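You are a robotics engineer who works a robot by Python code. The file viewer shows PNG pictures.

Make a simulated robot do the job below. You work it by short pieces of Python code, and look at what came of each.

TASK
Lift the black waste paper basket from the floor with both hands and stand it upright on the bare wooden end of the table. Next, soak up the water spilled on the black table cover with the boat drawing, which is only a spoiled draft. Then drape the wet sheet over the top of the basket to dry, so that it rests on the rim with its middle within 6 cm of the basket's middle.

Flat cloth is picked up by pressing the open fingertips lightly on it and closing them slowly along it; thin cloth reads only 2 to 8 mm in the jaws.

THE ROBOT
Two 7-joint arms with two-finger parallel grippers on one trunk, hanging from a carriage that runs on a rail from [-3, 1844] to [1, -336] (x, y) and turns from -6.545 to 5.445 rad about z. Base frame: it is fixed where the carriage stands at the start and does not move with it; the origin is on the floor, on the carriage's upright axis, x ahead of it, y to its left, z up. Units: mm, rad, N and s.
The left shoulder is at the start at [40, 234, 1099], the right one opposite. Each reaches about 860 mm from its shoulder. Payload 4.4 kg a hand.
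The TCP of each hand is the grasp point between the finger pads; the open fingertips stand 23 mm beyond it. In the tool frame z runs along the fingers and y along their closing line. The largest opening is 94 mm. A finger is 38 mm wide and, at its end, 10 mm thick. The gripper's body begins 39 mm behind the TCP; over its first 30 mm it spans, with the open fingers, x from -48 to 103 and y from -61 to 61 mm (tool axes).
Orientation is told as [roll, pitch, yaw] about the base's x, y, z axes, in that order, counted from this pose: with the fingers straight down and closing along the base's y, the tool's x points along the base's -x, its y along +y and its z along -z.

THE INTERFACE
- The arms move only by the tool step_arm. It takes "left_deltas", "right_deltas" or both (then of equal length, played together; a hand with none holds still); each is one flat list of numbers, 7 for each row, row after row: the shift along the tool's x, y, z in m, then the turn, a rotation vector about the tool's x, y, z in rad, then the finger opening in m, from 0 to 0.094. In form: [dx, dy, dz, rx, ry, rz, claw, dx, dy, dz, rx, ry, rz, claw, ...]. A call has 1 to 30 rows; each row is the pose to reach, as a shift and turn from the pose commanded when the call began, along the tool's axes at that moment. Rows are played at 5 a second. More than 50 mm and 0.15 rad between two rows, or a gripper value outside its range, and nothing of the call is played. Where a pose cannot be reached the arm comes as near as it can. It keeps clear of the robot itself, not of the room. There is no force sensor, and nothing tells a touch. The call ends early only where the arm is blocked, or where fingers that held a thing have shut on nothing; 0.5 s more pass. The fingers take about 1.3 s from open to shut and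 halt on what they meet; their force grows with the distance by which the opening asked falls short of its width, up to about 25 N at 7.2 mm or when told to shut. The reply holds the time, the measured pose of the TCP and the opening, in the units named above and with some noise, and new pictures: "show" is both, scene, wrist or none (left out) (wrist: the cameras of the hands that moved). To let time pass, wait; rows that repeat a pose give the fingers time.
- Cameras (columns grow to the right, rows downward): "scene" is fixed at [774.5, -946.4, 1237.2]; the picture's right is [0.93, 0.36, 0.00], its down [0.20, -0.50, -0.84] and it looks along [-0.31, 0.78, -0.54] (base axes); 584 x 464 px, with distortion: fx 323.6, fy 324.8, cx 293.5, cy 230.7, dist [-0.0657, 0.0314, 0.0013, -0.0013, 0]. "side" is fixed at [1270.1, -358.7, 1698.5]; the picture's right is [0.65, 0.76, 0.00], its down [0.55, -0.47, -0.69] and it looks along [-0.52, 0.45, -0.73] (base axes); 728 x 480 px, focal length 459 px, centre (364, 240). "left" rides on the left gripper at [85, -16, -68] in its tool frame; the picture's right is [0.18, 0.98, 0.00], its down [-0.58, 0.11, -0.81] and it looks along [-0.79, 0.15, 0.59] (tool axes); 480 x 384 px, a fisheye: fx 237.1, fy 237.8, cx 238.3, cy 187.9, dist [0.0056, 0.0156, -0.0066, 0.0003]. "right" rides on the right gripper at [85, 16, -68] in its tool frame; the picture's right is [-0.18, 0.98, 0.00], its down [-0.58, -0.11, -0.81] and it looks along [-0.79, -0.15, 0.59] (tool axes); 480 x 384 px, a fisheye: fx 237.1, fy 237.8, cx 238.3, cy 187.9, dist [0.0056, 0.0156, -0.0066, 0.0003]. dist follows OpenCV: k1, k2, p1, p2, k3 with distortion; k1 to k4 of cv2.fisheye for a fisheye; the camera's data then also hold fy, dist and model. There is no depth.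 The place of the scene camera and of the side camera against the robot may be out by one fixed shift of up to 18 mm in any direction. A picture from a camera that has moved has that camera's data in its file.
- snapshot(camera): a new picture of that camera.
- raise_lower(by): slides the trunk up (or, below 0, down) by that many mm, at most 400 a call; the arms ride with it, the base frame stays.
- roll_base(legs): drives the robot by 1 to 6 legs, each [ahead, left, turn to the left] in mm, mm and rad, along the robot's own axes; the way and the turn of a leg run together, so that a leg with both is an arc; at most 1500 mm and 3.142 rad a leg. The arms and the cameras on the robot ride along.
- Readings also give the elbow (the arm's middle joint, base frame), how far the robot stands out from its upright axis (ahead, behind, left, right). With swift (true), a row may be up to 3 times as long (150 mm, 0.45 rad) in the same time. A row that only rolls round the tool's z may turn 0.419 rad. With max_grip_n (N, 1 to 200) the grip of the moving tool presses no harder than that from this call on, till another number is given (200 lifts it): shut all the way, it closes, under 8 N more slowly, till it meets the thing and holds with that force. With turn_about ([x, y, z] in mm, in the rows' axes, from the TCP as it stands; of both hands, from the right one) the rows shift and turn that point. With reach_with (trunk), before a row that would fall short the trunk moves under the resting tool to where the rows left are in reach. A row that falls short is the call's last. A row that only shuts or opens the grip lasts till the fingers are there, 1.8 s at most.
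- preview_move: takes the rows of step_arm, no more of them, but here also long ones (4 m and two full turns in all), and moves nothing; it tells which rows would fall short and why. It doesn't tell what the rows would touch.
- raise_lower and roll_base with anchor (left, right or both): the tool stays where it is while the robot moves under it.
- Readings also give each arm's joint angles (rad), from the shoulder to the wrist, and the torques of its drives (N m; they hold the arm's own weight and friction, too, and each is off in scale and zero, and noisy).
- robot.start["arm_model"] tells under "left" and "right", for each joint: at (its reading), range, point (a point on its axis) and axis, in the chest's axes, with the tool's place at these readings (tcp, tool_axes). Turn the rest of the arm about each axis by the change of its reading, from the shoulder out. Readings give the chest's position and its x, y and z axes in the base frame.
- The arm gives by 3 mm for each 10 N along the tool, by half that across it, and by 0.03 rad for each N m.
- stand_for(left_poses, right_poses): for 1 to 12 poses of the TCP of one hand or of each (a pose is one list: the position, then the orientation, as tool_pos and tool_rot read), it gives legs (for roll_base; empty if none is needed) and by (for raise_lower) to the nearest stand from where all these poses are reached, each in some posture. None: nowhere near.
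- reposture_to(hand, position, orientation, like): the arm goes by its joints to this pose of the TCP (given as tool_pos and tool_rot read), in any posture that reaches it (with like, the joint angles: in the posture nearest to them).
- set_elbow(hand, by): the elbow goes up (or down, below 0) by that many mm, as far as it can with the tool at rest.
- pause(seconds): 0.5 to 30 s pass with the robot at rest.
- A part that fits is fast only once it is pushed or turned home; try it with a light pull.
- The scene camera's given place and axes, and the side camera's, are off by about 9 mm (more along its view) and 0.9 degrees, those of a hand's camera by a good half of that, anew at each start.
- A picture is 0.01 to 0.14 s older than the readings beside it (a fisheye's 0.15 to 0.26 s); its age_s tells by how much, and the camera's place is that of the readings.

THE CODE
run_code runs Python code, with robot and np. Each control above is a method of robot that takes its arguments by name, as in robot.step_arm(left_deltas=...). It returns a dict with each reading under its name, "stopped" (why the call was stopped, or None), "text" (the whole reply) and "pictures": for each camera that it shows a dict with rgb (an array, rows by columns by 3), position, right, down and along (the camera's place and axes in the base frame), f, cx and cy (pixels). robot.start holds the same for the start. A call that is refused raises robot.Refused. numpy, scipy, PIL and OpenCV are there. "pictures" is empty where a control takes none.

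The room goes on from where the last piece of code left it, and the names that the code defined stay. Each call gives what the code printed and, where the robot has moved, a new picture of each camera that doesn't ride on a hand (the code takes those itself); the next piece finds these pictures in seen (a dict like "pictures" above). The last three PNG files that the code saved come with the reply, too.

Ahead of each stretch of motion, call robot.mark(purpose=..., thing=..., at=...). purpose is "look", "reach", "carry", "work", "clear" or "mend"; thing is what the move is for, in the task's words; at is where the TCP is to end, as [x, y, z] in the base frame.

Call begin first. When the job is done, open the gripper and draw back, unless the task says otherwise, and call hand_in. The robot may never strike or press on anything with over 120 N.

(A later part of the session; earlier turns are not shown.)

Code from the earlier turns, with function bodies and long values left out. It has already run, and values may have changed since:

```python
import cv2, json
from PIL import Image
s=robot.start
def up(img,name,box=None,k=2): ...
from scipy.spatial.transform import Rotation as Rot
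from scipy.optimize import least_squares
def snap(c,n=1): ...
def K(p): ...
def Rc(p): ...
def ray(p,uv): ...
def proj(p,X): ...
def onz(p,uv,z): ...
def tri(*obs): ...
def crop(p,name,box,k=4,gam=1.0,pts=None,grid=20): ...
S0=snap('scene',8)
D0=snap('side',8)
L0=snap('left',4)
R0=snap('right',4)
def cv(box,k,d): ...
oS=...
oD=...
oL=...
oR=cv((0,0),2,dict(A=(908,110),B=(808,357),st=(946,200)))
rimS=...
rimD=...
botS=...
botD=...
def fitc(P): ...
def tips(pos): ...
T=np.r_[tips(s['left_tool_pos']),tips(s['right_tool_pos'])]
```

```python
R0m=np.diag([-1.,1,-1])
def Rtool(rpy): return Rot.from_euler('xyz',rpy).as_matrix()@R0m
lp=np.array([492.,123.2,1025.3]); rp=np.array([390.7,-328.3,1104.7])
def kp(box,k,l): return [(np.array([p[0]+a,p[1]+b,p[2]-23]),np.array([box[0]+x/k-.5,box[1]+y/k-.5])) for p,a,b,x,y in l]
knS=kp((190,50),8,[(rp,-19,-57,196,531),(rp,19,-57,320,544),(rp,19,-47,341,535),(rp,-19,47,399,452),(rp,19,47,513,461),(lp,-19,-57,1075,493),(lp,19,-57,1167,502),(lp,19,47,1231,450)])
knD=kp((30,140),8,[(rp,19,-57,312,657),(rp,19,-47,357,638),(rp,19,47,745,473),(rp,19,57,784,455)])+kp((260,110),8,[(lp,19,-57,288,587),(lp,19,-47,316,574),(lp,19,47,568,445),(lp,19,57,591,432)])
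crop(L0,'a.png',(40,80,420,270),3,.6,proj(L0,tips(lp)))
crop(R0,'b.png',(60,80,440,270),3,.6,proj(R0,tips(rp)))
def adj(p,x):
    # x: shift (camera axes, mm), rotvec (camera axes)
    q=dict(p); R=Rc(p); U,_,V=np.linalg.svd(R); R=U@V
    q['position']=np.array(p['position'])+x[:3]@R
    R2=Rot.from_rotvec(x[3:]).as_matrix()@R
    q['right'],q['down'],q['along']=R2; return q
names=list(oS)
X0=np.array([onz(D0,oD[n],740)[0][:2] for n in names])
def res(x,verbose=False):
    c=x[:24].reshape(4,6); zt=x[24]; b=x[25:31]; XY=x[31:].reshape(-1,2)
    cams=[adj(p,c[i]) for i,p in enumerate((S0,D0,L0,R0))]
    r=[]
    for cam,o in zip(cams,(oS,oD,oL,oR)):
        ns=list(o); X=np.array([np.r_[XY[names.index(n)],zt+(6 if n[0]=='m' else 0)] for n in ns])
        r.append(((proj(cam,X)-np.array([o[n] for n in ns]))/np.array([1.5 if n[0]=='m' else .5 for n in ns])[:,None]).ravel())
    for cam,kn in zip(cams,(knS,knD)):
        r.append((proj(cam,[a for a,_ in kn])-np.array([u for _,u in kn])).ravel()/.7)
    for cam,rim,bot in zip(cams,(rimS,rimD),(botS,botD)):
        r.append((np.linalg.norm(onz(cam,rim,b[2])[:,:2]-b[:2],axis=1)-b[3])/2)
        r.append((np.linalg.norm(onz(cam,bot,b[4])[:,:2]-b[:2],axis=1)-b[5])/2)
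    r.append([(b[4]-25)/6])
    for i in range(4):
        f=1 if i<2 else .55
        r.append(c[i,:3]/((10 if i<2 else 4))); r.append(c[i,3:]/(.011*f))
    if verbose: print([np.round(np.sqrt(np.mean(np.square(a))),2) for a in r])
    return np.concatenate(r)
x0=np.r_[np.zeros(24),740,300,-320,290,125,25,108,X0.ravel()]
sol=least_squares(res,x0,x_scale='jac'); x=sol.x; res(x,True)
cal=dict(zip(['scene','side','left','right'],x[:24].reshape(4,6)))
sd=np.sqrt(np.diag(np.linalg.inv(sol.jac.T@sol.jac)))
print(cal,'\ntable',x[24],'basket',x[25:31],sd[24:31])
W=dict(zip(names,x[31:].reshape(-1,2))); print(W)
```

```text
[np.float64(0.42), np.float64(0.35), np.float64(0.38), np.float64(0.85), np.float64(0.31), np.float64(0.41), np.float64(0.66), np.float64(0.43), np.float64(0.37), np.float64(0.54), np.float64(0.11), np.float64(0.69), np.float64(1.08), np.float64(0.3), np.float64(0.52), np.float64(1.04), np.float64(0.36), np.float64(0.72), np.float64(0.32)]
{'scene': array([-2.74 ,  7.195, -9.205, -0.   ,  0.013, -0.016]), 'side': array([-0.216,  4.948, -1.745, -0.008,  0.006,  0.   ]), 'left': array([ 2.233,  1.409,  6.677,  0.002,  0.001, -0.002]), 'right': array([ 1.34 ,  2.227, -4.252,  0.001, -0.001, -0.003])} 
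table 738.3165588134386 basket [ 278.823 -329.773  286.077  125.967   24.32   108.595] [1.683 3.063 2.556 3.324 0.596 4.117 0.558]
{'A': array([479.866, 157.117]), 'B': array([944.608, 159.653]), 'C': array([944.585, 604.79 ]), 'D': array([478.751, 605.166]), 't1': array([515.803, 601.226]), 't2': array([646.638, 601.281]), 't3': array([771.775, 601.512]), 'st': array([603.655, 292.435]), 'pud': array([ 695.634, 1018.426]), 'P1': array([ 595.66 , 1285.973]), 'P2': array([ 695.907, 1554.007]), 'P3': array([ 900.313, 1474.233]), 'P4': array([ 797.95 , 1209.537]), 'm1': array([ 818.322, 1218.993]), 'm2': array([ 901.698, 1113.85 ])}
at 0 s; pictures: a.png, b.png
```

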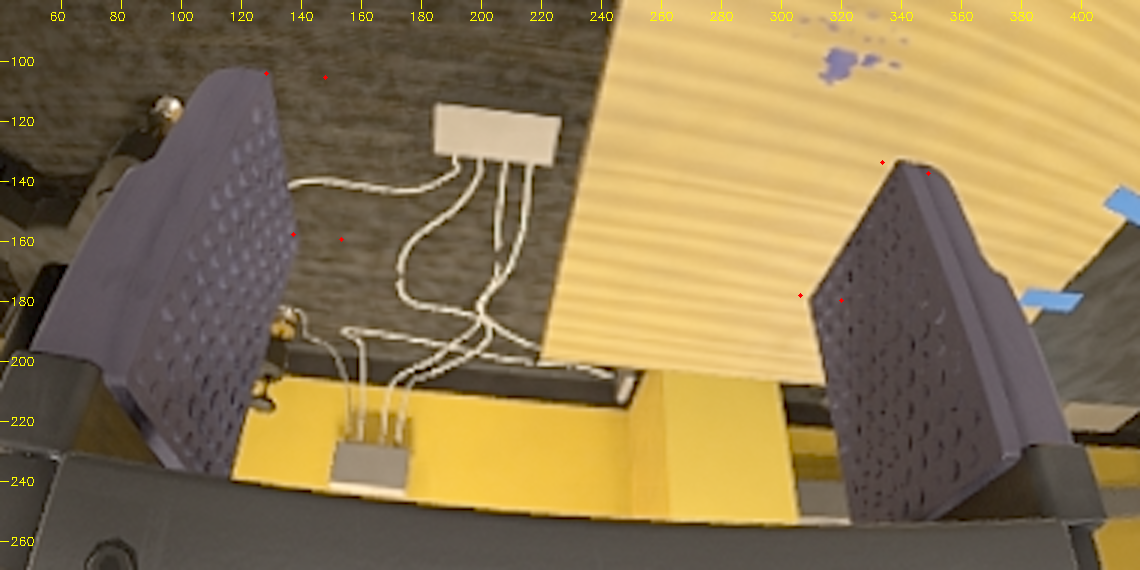

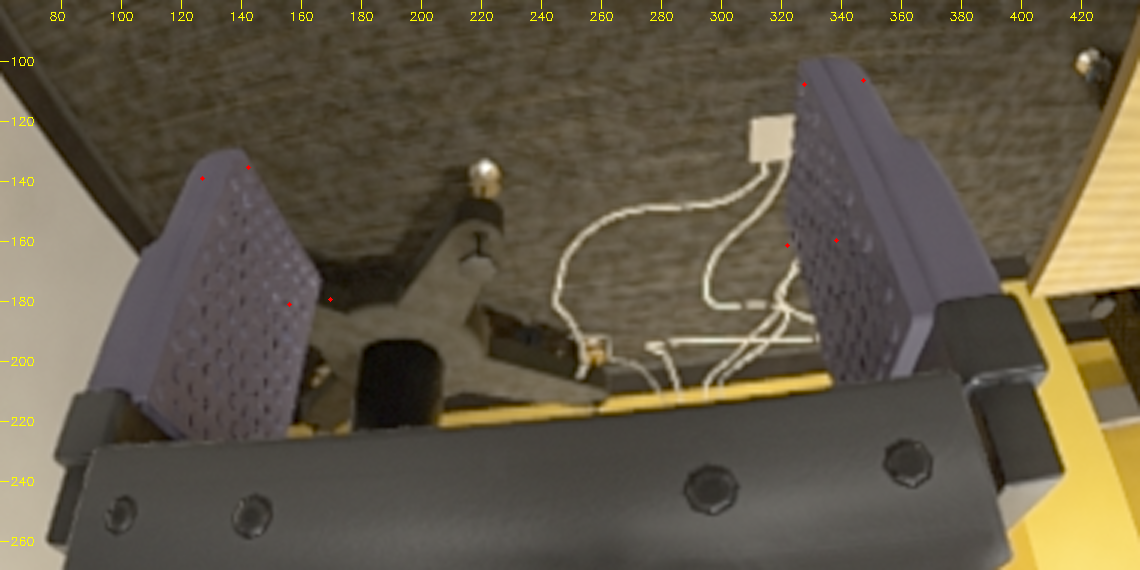

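```python
knL=kp((40,80),3,[(lp,-19,-47,268,68),(lp,19,-47,297,232),(lp,-19,47,897,159),(lp,19,47,808,299)])
knR=kp((60,80),3,[(rp,-19,-47,241,149),(rp,19,-47,322,277),(rp,-19,47,800,58),(rp,19,47,786,226)])
def res2(x,v=False):
    c=x[:24].reshape(4,6); r=[res(x,v)]
    for cam,kn in ((adj(L0,c[2]),knL),(adj(R0,c[3]),knR)):
        r.append((proj(cam,[a for a,_ in kn])-np.array([u for _,u in kn])).ravel()/2)
    if v: print(r[1:])
    return np.concatenate(r)
sol=least_squares(res2,x,x_scale='jac'); x=sol.x; res2(x,True)
cal=dict(zip(['scene','side','left','right'],x[:24].reshape(4,6)))
print(cal,'\ntable',x[24],'basket',x[25:31])
W=dict(zip(names,x[31:].reshape(-1,2))); print(W)
print([np.linalg.norm(W[a]-W[b]) for a,b in(('P1','P2'),('P2','P3'),('P3','P4'),('P4','P1'))])
xBA=x.copy()
Sc,Dc=adj(S0,cal['scene']),adj(D0,cal['side'])
print('cab corner',tri((Sc,(308,148)),(Dc,(344.8,171.5))))
print('post top',tri((Sc,(313,111)),(Dc,(423,93))))
print('plug white',tri((Sc,(351.5,100)),(Dc,(501,81))))
print('plug blk',tri((Sc,(359,95)),(Dc,(534,69))))
print('strip end',tri((Sc,(369,96.5)),(Dc,(567.5,65.5))))
r=robot.snapshot(camera='side'); print(r.keys(), r['text'])
print(robot.stand_for(left_poses=[[279,-204,275,0,0,0]],right_poses=[[279,-456,275,0,0,0]])['text'])
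print(robot.stand_for(left_poses=[[650,506,1013,0,0,0],[650,506,1063,0,0,0]],right_poses=[[650,254,1013,0,0,0],[650,254,1063,0,0,0]])['text'])
```

```text
[np.float64(0.48), np.float64(0.37), np.float64(0.41), np.float64(1.03), np.float64(0.33), np.float64(0.36), np.float64(0.69), np.float64(0.44), np.float64(0.4), np.float64(0.58), np.float64(0.24), np.float64(0.7), np.float64(1.02), np.float64(0.19), np.float64(0.42), np.float64(1.72), np.float64(0.68), np.float64(0.59), np.float64(0.55)]
[array([ 1.293, -0.62 ,  1.165,  1.503, -0.835, -0.917, -1.077, -0.076]), array([ 0.308, -0.53 ,  0.399,  0.712, -0.401,  0.347, -0.549, -0.151])]
{'scene': array([ -2.914,   5.811, -10.209,   0.002,   0.012,  -0.015]), 'side': array([ 0.625,  2.144, -2.466, -0.005,  0.006,  0.   ]), 'left': array([ 3.047, -2.113, 11.353,  0.006, -0.   , -0.003]), 'right': array([ 0.312,  4.041,  0.506, -0.001, -0.005, -0.002])} 
table 737.1041699505126 basket [ 281.045 -331.488  286.18   125.833   23.544  108.581]
{'A': array([481.419, 158.142]), 'B': array([945.164, 161.061]), 'C': array([945.428, 605.539]), 'D': array([480.392, 603.593]), 't1': array([517.247, 599.872]), 't2': array([647.597, 600.67 ]), 't3': array([772.535, 601.545]), 'st': array([604.44 , 292.794]), 'pud': array([ 696.712, 1017.507]), 'P1': array([ 597.047, 1283.772]), 'P2': array([ 697.276, 1550.968]), 'P3': array([ 901.308, 1472.482]), 'P4': array([ 798.926, 1208.683]), 'm1': array([ 819.264, 1218.209]), 'm2': array([ 902.577, 1113.664])}
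[np.float64(285.37648737610533), np.float64(218.60683579871377), np.float64(282.97035868952054), np.float64(215.3920613760411)]
cab corner (array([317.1, 360.9, 772.4]), [array([-0.1, -0.1]), array([0.1, 0.2])])
post top (array([174.9, 858.5, 816.5]), [array([0.1, 0.1]), array([-0.1, -0.2])])
plug white (array([ 337.6, 1117.8,  840.6]), [array([-0.1, -0.1]), array([0.1, 0.1])])
plug blk (array([ 347.2, 1316.7,  834. ]), [array([0.4, 0.5]), array([-0.4, -0.9])])
strip end (array([ 378.5, 1532.6,  791.2]), [array([0.2, 0.2]), array([-0.2, -0.5])])
dict_keys(['stopped', 'text', 'taken', 'pictures']) taken
legs: [[0.4, -223.3, 0.0]]
by: -200.0
legs: [[-0.7, 376.7, 0.0]]
by: 100.0
at 0 s; pictures: scene, side
```

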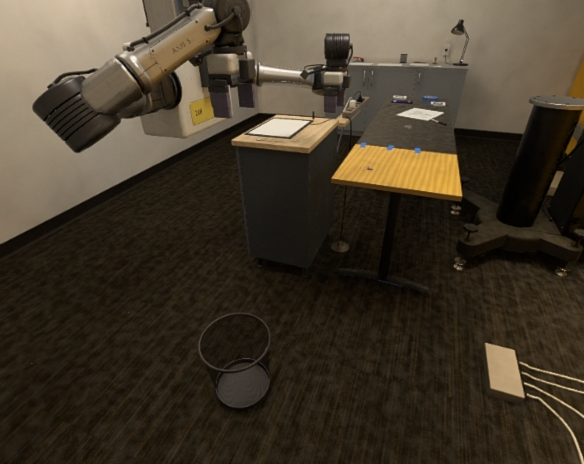

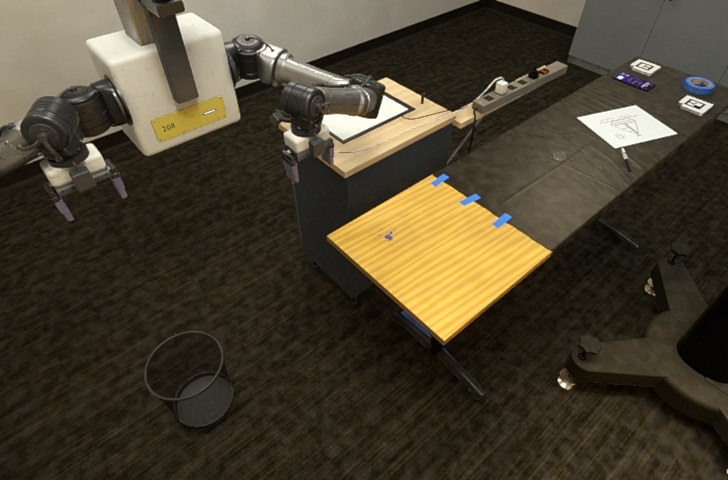

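```python
Rr=adj(R0,cal['right'])
print('wall',onz(Rr,[(30,30),(65,100),(110,155)],0),'stand',onz(Rr,[(222,140),(192,198)],50))
print('back wall',onz(Sc,[(5,255),(250,125)],0))
last=robot.start
def pose(h,r=None):
    r=r or last; return np.array(r[h+'_tool_pos'],float),Rtool(r[h+'_tool_rot'])
def rep(r,full=False):
    global last; last=r
    print('t',r['time_s'],'stopped',r['stopped'],'base',r['robot x, y, heading'],'chest',r['chest position'])
    for h in('left','right'): print(' ',h,r[h+'_tool_pos'],r[h+'_tool_rot'],'gap',r[h+'_finger_gap'],'elbow',r[h+'_elbow'],'\n    q',r[h+'_joint angles'],'tau',r[h+'_joint torques'])
    if full: print(r['text'])
    return r
grip={'left':94.,'right':94.}
def rows_of(h,poses,base=None):
    p0,Rb=base or pose(h); out=[]
    for p,R,g in poses:
        out+=list(Rb.T@(np.array(p)-p0)/1000)+list(Rot.from_matrix(Rb.T@R).as_rotvec())+[float(np.clip(g,0,94))/1000]
    return [float(v) for v in out]
def ease(n,a=.25):
    t=np.arange(1,n+1)/n; v=1/(1-a)
    return np.where(t<a,v*t*t/(2*a),np.where(t>1-a,1-v*(1-t)**2/(2*a),v*(t-a/2)))
def bez(P,s):
    P=np.array(P,float); from math import comb
    n=len(P)-1; t=np.linspace(0,1,400)[:,None]
    C=sum(comb(n,i)*t**i*(1-t)**(n-i)*P[i] for i in range(n+1))
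    L=np.r_[0,np.cumsum(np.linalg.norm(np.diff(C,axis=0),axis=1))]+np.linspace(0,1e-6,400)
    return np.array([np.interp(s*L[-1],L,C[:,i]) for i in range(3)]).T
def path(h,ctrl,R1=None,g1=None,n=10,base=None,g0=None,a=.2):
    p0,Ra=base or pose(h); R1=Ra if R1 is None else R1; g0=grip[h] if g0 is None else g0; g1=g0 if g1 is None else g1
    s=ease(n,a); Pp=bez([p0]+list(ctrl),s); rv=Rot.from_matrix(R1@Ra.T).as_rotvec()
    return [(Pp[i],Rot.from_rotvec(rv*s[i]).as_matrix()@Ra,g1) for i in range(n)]
def args(L,R):
    a={}
    if L: a['left_deltas']=rows_of('left',L)
    if R: a['right_deltas']=rows_of('right',R)
    return a
def prev(L=None,R=None): r=robot.preview_move(**args(L,R)); print(r['text']); return r
def go(L=None,R=None,**kw):
    r=robot.step_arm(**args(L,R),**kw)
    if L: grip['left']=L[-1][2]
    if R: grip['right']=R[-1][2]
    return rep(r)
def csnap(c,n=1): return adj(snap(c,n),cal[c])
RD=Rtool([0,0,0])
```

```text
wall [[  202.114 -1476.52      0.   ]
 [  724.891 -1534.366     0.   ]
 [ 1281.919 -1489.779     0.   ]] stand [[ 1290.782  -593.363    50.   ]
 [ 1885.787 -1001.911    50.   ]]
back wall [[-1662.594  -106.579     0.   ]
 [-1593.025  3265.603     0.   ]]
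at 0 s; pictures: none, as the robot has not moved
```

```python
B=np.array([281.,-331.5]); rB=125.8
robot.mark(purpose='reach',thing='black waste paper basket',at=[281,-206,278])
rep(robot.roll_base(legs=[[0,-328,0]]))
rep(robot.raise_lower(by=-200))
Lp=path('left',[[330,-205,620],[281,B[1]+rB,520],[281,B[1]+rB,365]],RD,70,n=17)
Rp=path('right',[[350,-520,660],[281,B[1]-rB,520],[281,B[1]-rB,365]],RD,70,n=17)
prev(Lp,Rp)
```

```text
t 2.8 stopped None base [2.3, -332.9, -0.005] chest [0.9, -331.9, 1098.1]
  left [493.9, -213.0, 1023.7] [0.002, -0.001, -0.007] gap 93.8 elbow [381.0, 61.5, 1050.4] 
    q [1.384, 0.518, -1.065, 1.845, 1.517, -2.011, 1.274] tau [19.96, 0.69, 8.0, -0.16, 0.12, -0.05, -0.1]
  right [389.3, -663.8, 1103.8] [0.0, -0.002, -0.006] gap 93.8 elbow [213.7, -900.0, 1119.6] 
    q [1.602, 1.147, -1.07, 2.117, 1.878, -2.011, 1.042] tau [14.49, 0.81, 6.78, -3.02, -0.12, 0.25, 0.26]
t 5.7 stopped None base [2.3, -333.1, -0.005] chest [2.0, -333.6, 898.1]
  left [494.6, -213.5, 826.4] [0.002, -0.001, -0.007] gap 93.8 elbow [377.7, 59.5, 850.2] 
    q [1.386, 0.517, -1.065, 1.845, 1.518, -2.011, 1.274] tau [20.15, 1.61, 7.51, 1.04, -0.08, 0.08, -0.06]
  right [389.4, -663.3, 903.6] [-0.002, -0.002, -0.006] gap 93.8 elbow [215.2, -899.3, 918.7] 
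    q [1.607, 1.147, -1.072, 2.117, 1.88, -2.011, 1.042] tau [14.17, 1.09, 6.7, -2.86, -0.19, 0.36, 0.21]
every row is in reach
at 6 s; pictures: scene, side
```

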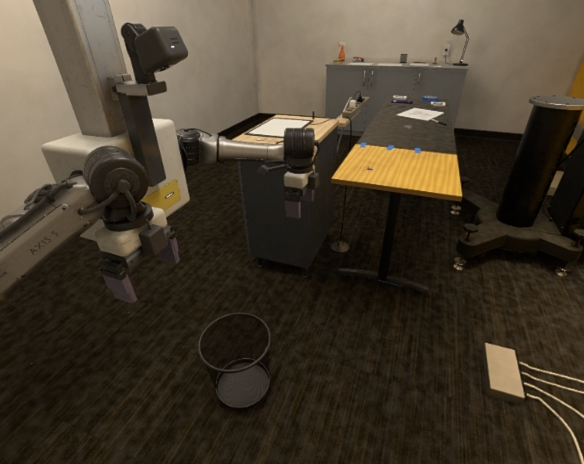

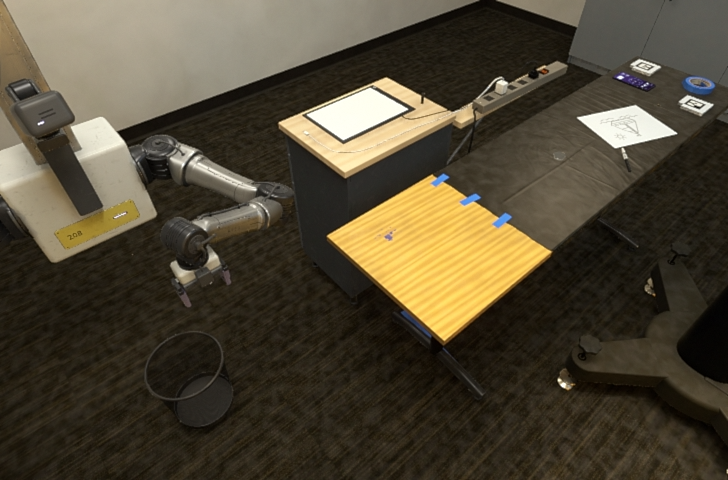

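```python
go(Lp,Rp)
L1=csnap('left',3);R1=csnap('right',3)
th=np.linspace(0,2*np.pi,72,endpoint=False)
def ring(c,z,r): return np.c_[c[0]+r*np.cos(th),c[1]+r*np.sin(th),np.full(len(th),z)]
RR=np.r_[ring(B,286,rB),ring(B,23.5,108.6)]
crop(L1,'a.png',(0,0,480,260),3,.6,proj(L1,RR));crop(R1,'b.png',(0,0,480,260),3,.6,proj(R1,RR))
```

```text
t 9.7 stopped None base [2.3, -333.1, -0.005] chest [1.8, -333.7, 897.6]
  left [279.8, -208.2, 364.0] [0.002, 0.004, 0.002] gap 70.0 elbow [258.7, 92.2, 656.0] 
    q [0.752, 0.616, -1.803, 1.922, 0.648, -1.239, 1.566] tau [12.11, 4.11, 5.03, 5.02, -0.06, -0.14, -0.02]
  right [280.6, -455.9, 365.9] [-0.001, 0.0, 0.005] gap 70.0 elbow [254.7, -756.0, 658.6] 
    q [0.761, 0.602, -1.806, 1.915, 0.653, -1.241, 1.555] tau [13.56, 3.21, 5.02, 4.64, -0.06, 0.21, 0.26]
at 10 s; pictures: scene, side, a.png, b.png
```

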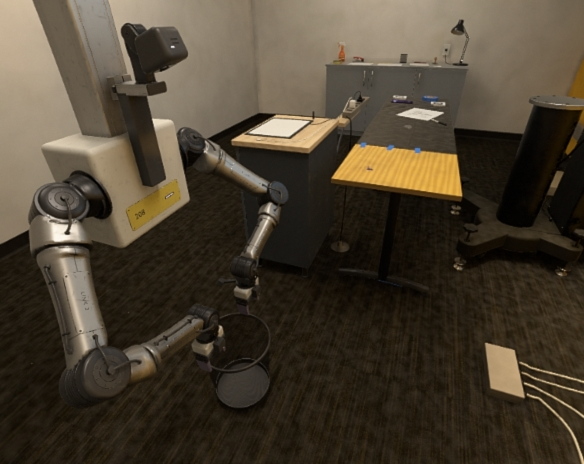

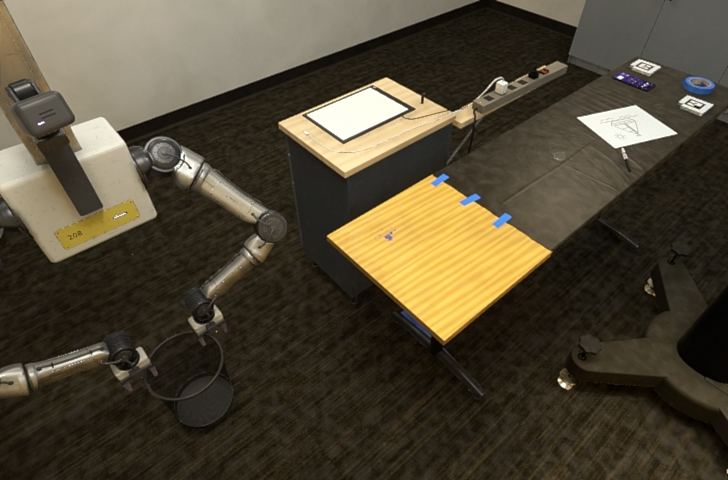

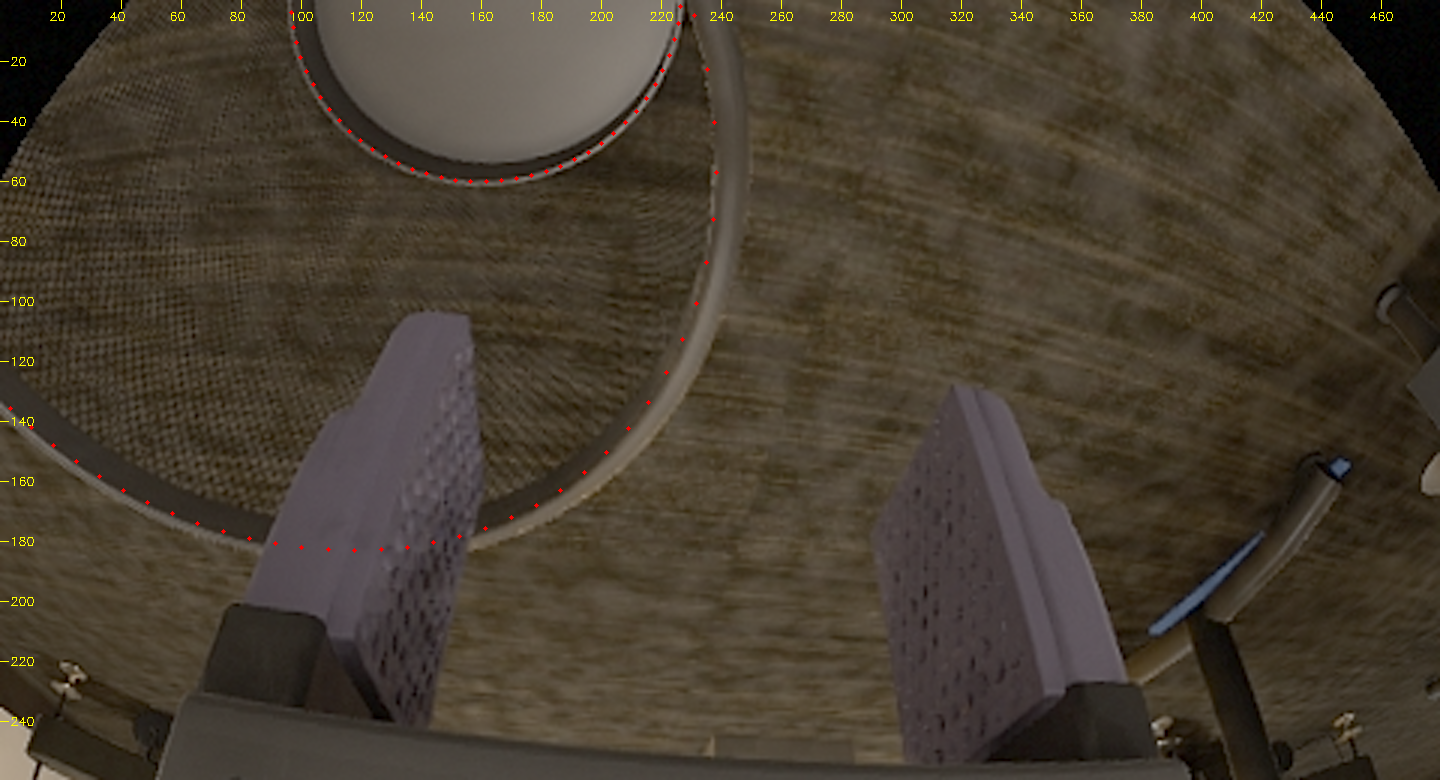

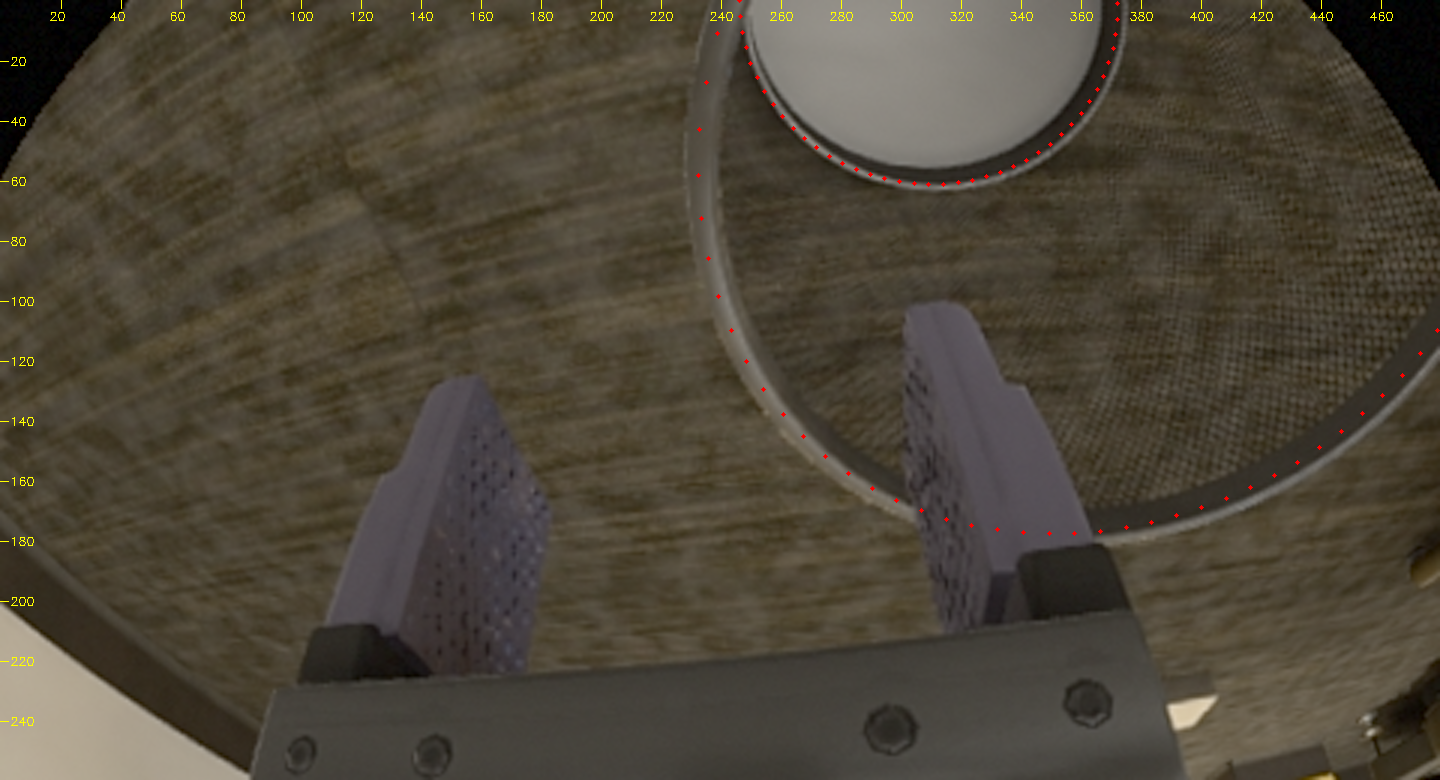

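```python
print(onz(L1,[(244,55),(240,90)],284),onz(R1,[(233.5,55),(236.5,85)],284),L1['position'],R1['position'])
Lp=path('left',[[281,-205,279]],RD,40,n=5); Rp=path('right',[[281,-456.5,279]],RD,40,n=5)
Lp+=[(Lp[-1][0],RD,0)]; Rp+=[(Rp[-1][0],RD,0)]
go(Lp,Rp)
L1=csnap('left');R1=csnap('right')
crop(L1,'a.png',(0,0,480,260),2,.6);crop(R1,'b.png',(0,0,480,260),2,.6)
```

```text
[[ 258.088 -204.343  284.   ]
 [ 283.758 -201.879  284.   ]] [[ 257.907 -454.371  284.   ]
 [ 281.584 -456.7    284.   ]] [ 202.68  -218.732  424.967] [ 197.708 -440.894  438.36 ]
t 12.2 stopped None base [2.3, -333.1, -0.005] chest [1.5, -333.6, 898.5]
  left [279.1, -208.0, 280.1] [-0.026, -0.003, -0.016] gap 10.2 elbow [243.4, 66.9, 624.4] 
    q [0.656, 0.534, -1.827, 1.637, 0.599, -1.023, 1.489] tau [12.34, 6.69, 4.27, 2.97, -0.2, -1.46, 0.15]
  right [282.0, -454.8, 278.6] [0.025, 0.001, -0.003] gap 10.6 elbow [239.4, -727.7, 623.1] 
    q [0.658, 0.515, -1.822, 1.62, 0.611, -1.026, 1.485] tau [12.02, 6.47, 3.04, 2.57, -0.13, -1.2, 0.27]
at 12 s; pictures: scene, side, a.png, b.png
```

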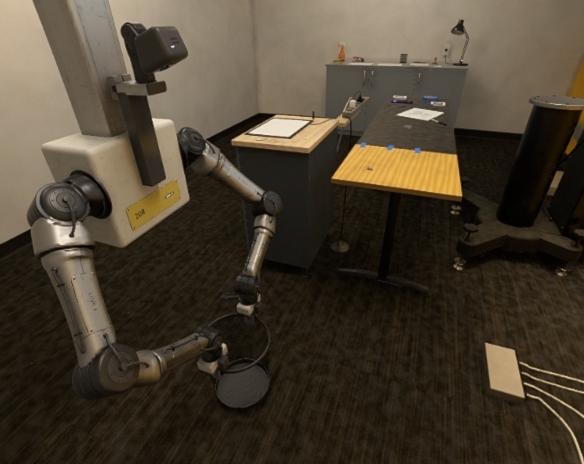

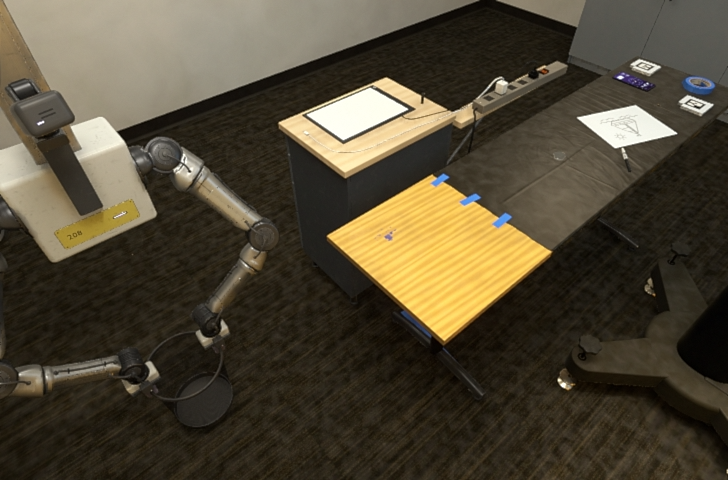

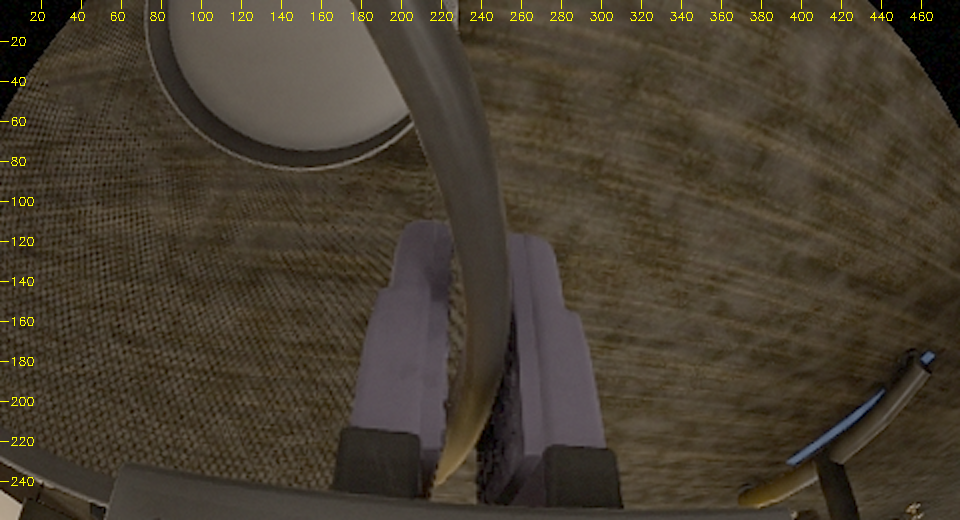

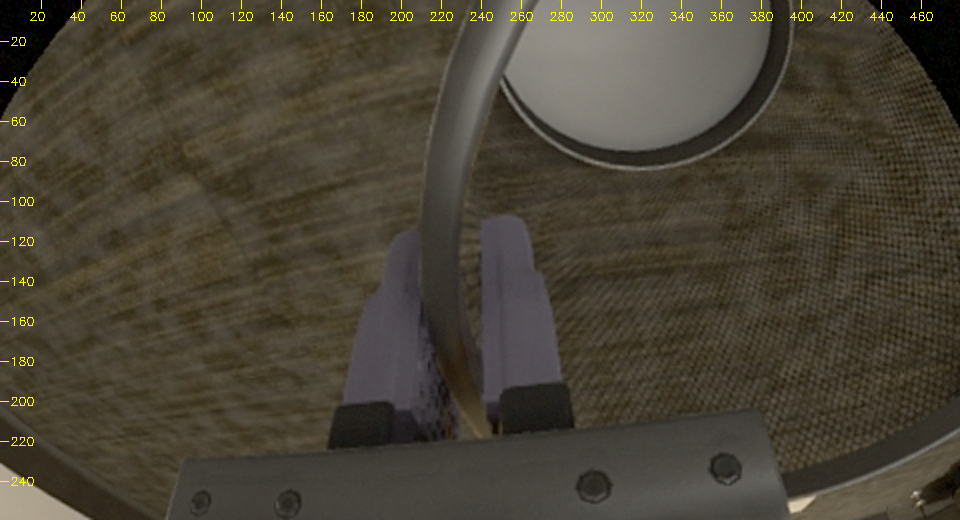

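```python
robot.mark(purpose='carry',thing='black waste paper basket',at=[640,504,1016])
rep(robot.raise_lower(by=330))
def both(D,gl,gr,dy=0):
    n=len(D); l=[];r=[]
    for i,d in enumerate(D):
        e=np.array([0,dy*(i+1)/n,0])
        l+=list(RD.T@(d-e)/1000)+[0,0,0,(gl[i] if hasattr(gl,'__len__') else gl)/1000]
        r+=list(RD.T@(d+e)/1000)+[0,0,0,(gr[i] if hasattr(gr,'__len__') else gr)/1000]
    return dict(left_deltas=[float(v) for v in l],right_deltas=[float(v) for v in r])
a=both(bez([[0,0,0],[110,0,270],[359,0,456]],ease(18,.25)),0,0,dy=1.5)
t=robot.preview_move(**a)['text']; print(t)
if 'every row' in t and min(last['left_finger_gap'],last['right_finger_gap'])>5:
    rep(robot.step_arm(**a))
```

```text
t 16.7 stopped None base [2.3, -333.1, -0.005] chest [0.8, -333.4, 1228.4]
  left [278.7, -206.9, 609.2] [-0.03, -0.001, -0.018] gap 9.5 elbow [242.9, 62.5, 956.2] 
    q [0.66, 0.536, -1.833, 1.637, 0.599, -1.014, 1.489] tau [12.8, 7.6, 4.7, 3.0, -0.08, -1.73, 0.41]
  right [281.1, -454.8, 608.2] [0.03, -0.001, -0.004] gap 10.4 elbow [239.1, -726.8, 955.3] 
    q [0.661, 0.515, -1.829, 1.62, 0.611, -1.016, 1.492] tau [13.3, 6.55, 2.99, 2.68, -0.02, -1.46, 0.29]
every row is in reach
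t 20.7 stopped None base [2.3, -333.1, -0.005] chest [-0.6, -332.5, 1229.6]
  left [636.9, -209.4, 1066.1] [-0.03, -0.001, -0.016] gap 9.6 elbow [395.8, 15.4, 1202.4] 
    q [1.478, 0.405, -1.405, 1.255, 1.47, -1.644, 0.831] tau [25.39, 7.06, 7.96, -1.74, -1.58, -1.57, 0.13]
  right [640.1, -456.7, 1063.6] [0.035, 0.003, 0.0] gap 10.5 elbow [398.3, -681.7, 1200.8] 
    q [1.477, 0.375, -1.405, 1.218, 1.468, -1.639, 0.824] tau [26.12, 7.09, 6.71, -2.07, -1.75, -1.57, 0.33]
at 21 s; pictures: scene, side
```

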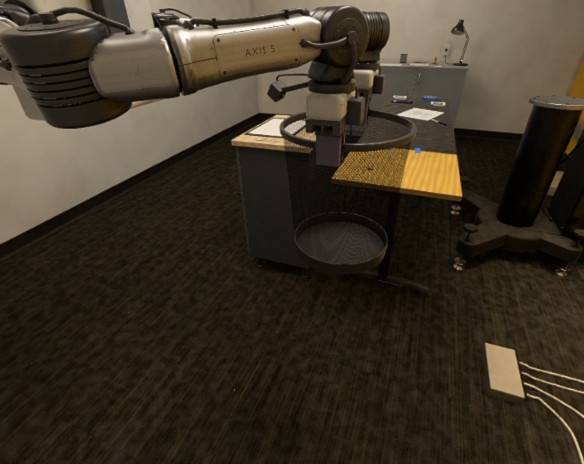

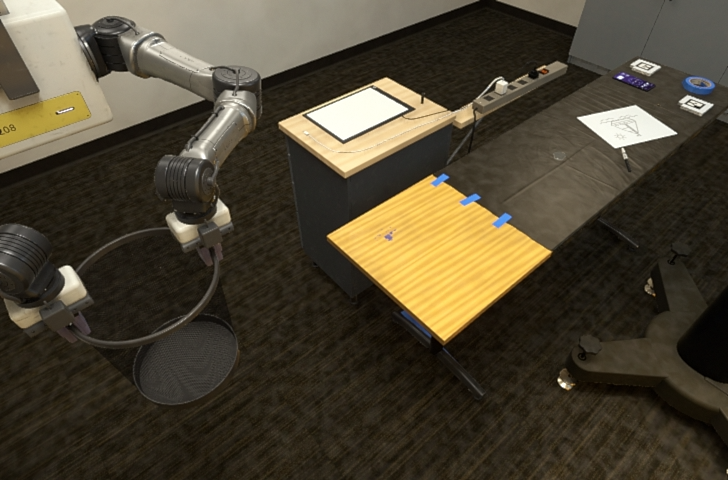

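```python
rep(robot.roll_base(legs=[[0,712,0]]))
L2=csnap('left',3);R2=csnap('right',3)
TP=np.array([np.r_[W[n],737] for n in W])
crop(L2,'a.png',(0,0,480,260),3,.7,proj(L2,TP));crop(R2,'b.png',(0,0,480,260),3,.7,proj(R2,TP))
```

```text
t 24.4 stopped None base [2.6, 363.2, -0.003] chest [-0.6, 366.6, 1227.7]
  left [635.5, 493.9, 1068.0] [-0.03, -0.003, -0.013] gap 9.6 elbow [397.0, 716.6, 1201.3] 
    q [1.478, 0.405, -1.405, 1.255, 1.47, -1.642, 0.831] tau [24.98, 6.39, 8.33, -1.94, -1.64, -1.66, 0.08]
  right [638.5, 243.1, 1063.3] [0.035, 0.002, 0.001] gap 10.5 elbow [397.5, 21.7, 1204.0] 
    q [1.477, 0.375, -1.405, 1.216, 1.466, -1.639, 0.824] tau [26.1, 7.36, 6.78, -2.7, -1.72, -1.6, 0.28]
at 24 s; pictures: scene, side, a.png, b.png
```

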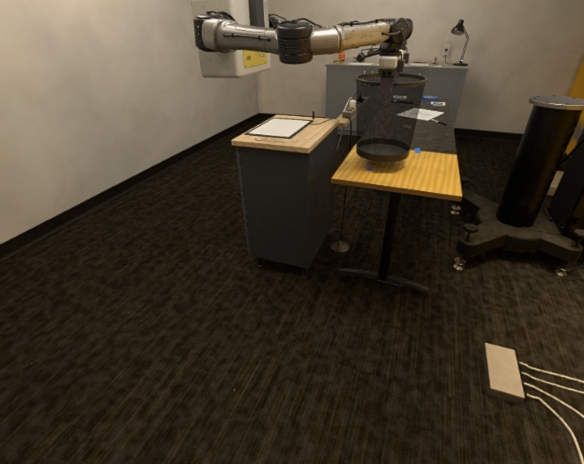

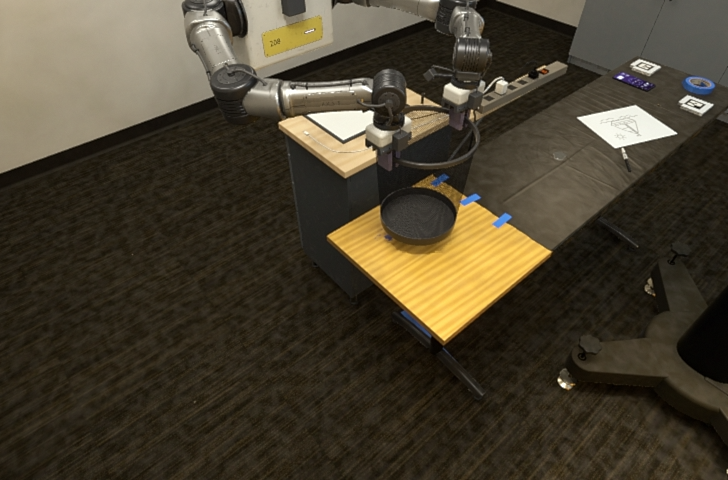

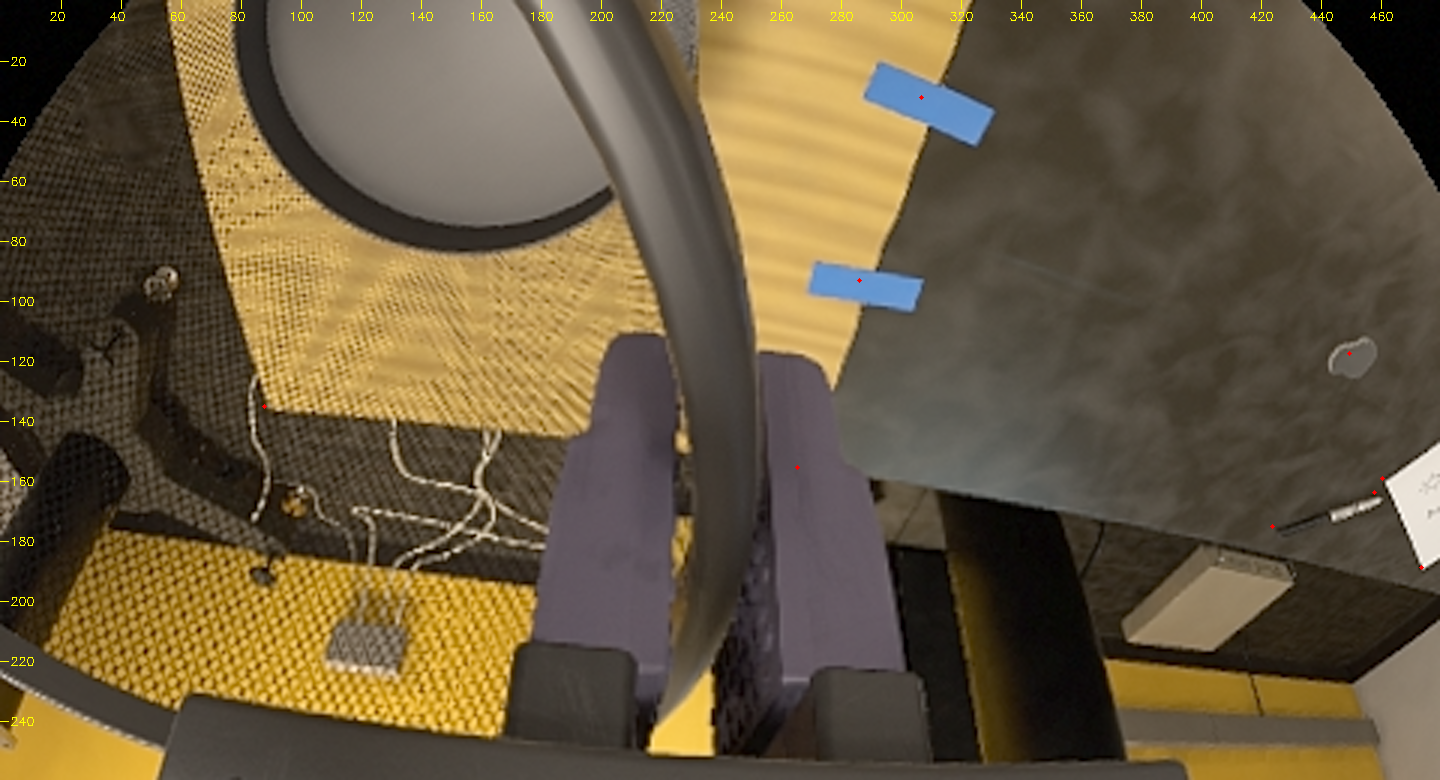

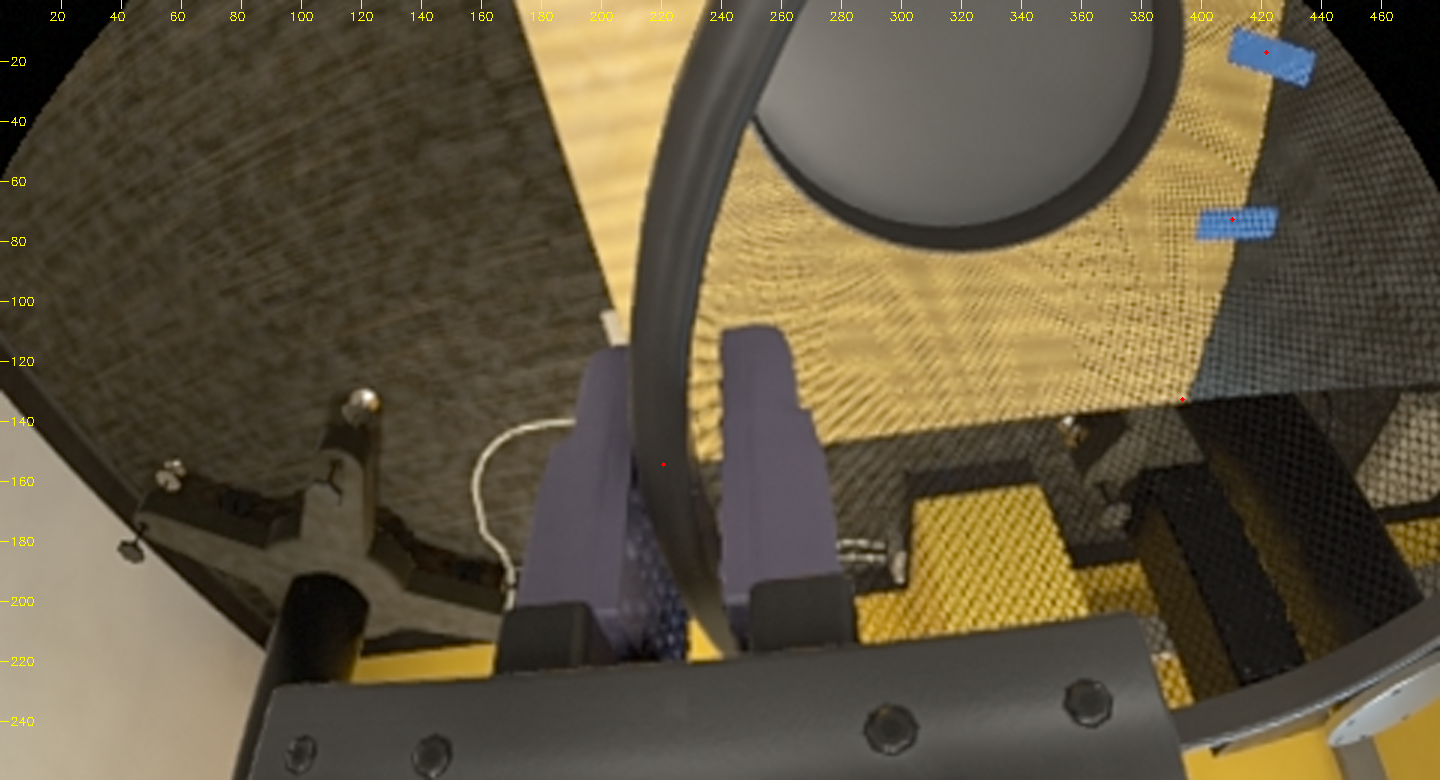

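```python
D=np.array([[3,3,-10],[8,8,-26],[10,10,-38],[10,10,-45],[10,10,-49],[10,10,-51.5]],float)
rep(robot.step_arm(**both(D,0,0)))
S2=csnap('scene',4);D2=csnap('side',4)
crop(S2,'a.png',(320,50,480,210),5,.7);crop(D2,'b.png',(340,80,540,280),5,.7)
```

```text
t 25.7 stopped None base [2.6, 362.8, -0.001] chest [2.3, 365.3, 1229.2]
  left [646.5, 500.5, 1019.5] [-0.051, 0.003, -0.018] gap 9.5 elbow [394.1, 713.8, 1174.3] 
    q [1.403, 0.403, -1.407, 1.196, 1.429, -1.569, 0.763] tau [20.0, -2.41, 6.24, 1.78, -0.28, 0.57, 0.11]
  right [650.9, 253.2, 1018.5] [0.054, 0.006, -0.001] gap 9.7 elbow [395.9, 33.3, 1176.7] 
    q [1.407, 0.332, -1.408, 1.134, 1.428, -1.571, 0.785] tau [19.7, -1.15, 4.73, -0.5, -0.58, 0.94, 0.23]
at 26 s; pictures: scene, side, a.png, b.png
```

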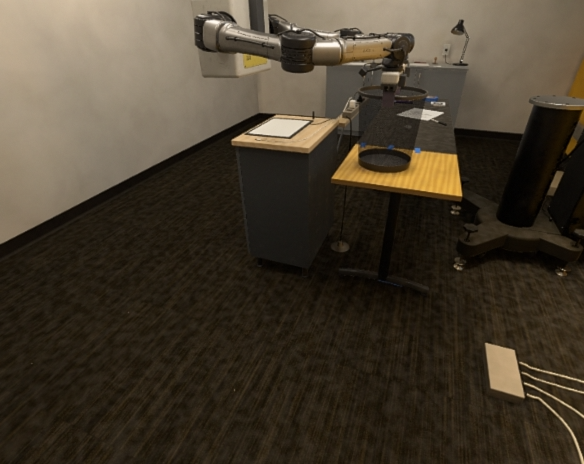

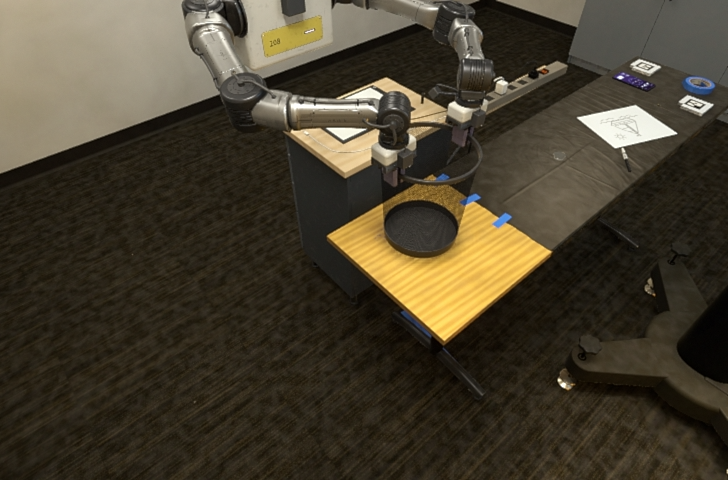

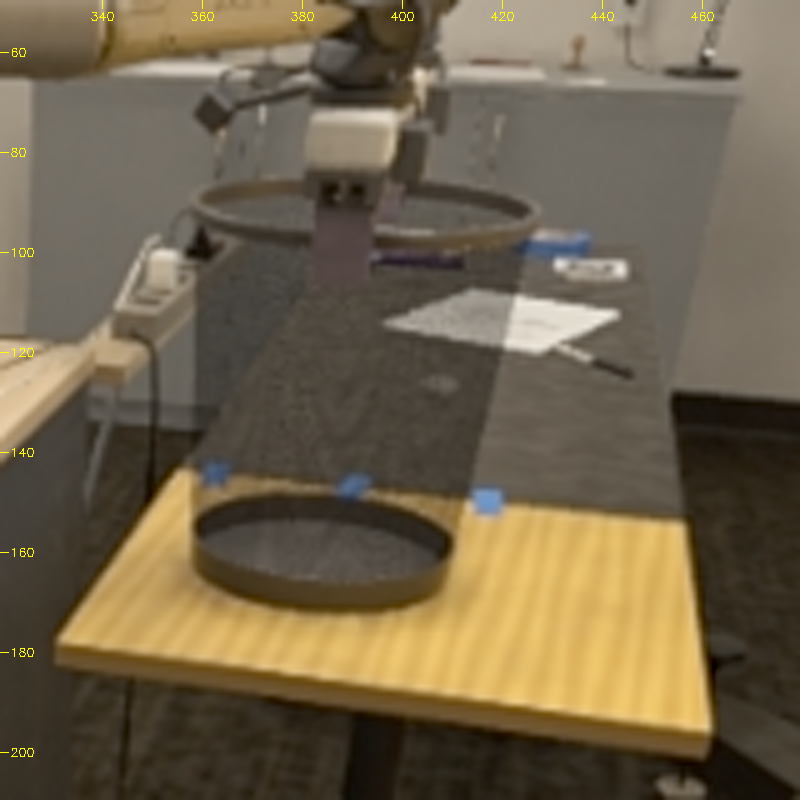

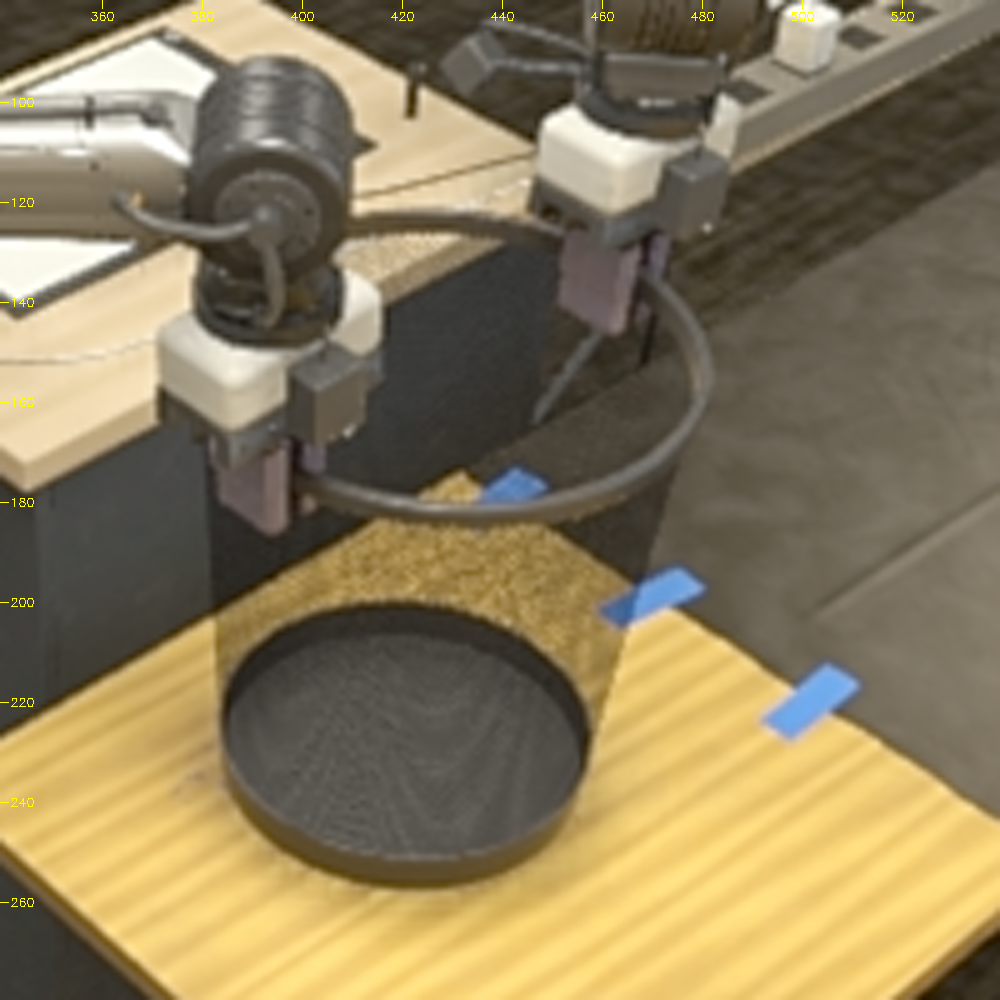

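```python
robot.mark(purpose='clear',thing='black waste paper basket',at=[648,502,1105])
D=np.array([[0,0,0],[0,0,15],[0,0,45],[0,0,75],[0,0,90]],float)
rep(robot.step_arm(**both(D,66,66))); grip.update(left=66.,right=66.)
S2=csnap('scene',4);D2=csnap('side',4);L2=csnap('left',2);R2=csnap('right',2)
B2=np.array([649.,377]); RR=np.r_[ring(B2,739+285,rB),ring(B2,739+23.5,108.6)]
crop(D2,'c.png',(340,80,540,280),5,.7,proj(D2,RR))
crop(L2,'a.png',(0,0,480,260),3,.7,proj(L2,np.r_[RR,TP]));crop(R2,'b.png',(0,0,480,260),3,.7,proj(R2,np.r_[RR,TP]))
```

```text
t 28.2 stopped None base [2.6, 362.7, -0.003] chest [0.5, 364.4, 1228.5]
  left [646.0, 502.3, 1104.6] [-0.032, -0.002, -0.012] gap 66.5 elbow [396.1, 717.1, 1219.9] 
    q [1.536, 0.403, -1.389, 1.203, 1.501, -1.693, 0.784] tau [23.9, -0.36, 8.45, -0.23, 0.0, -0.07, -0.11]
  right [648.8, 250.1, 1102.1] [0.033, 0.001, -0.002] gap 66.0 elbow [401.8, 35.8, 1223.0] 
    q [1.536, 0.332, -1.391, 1.147, 1.494, -1.688, 0.805] tau [25.59, 0.62, 7.42, -0.57, -0.13, 0.26, 0.26]
at 28 s; pictures: scene, side, c.png, a.png, b.png
```

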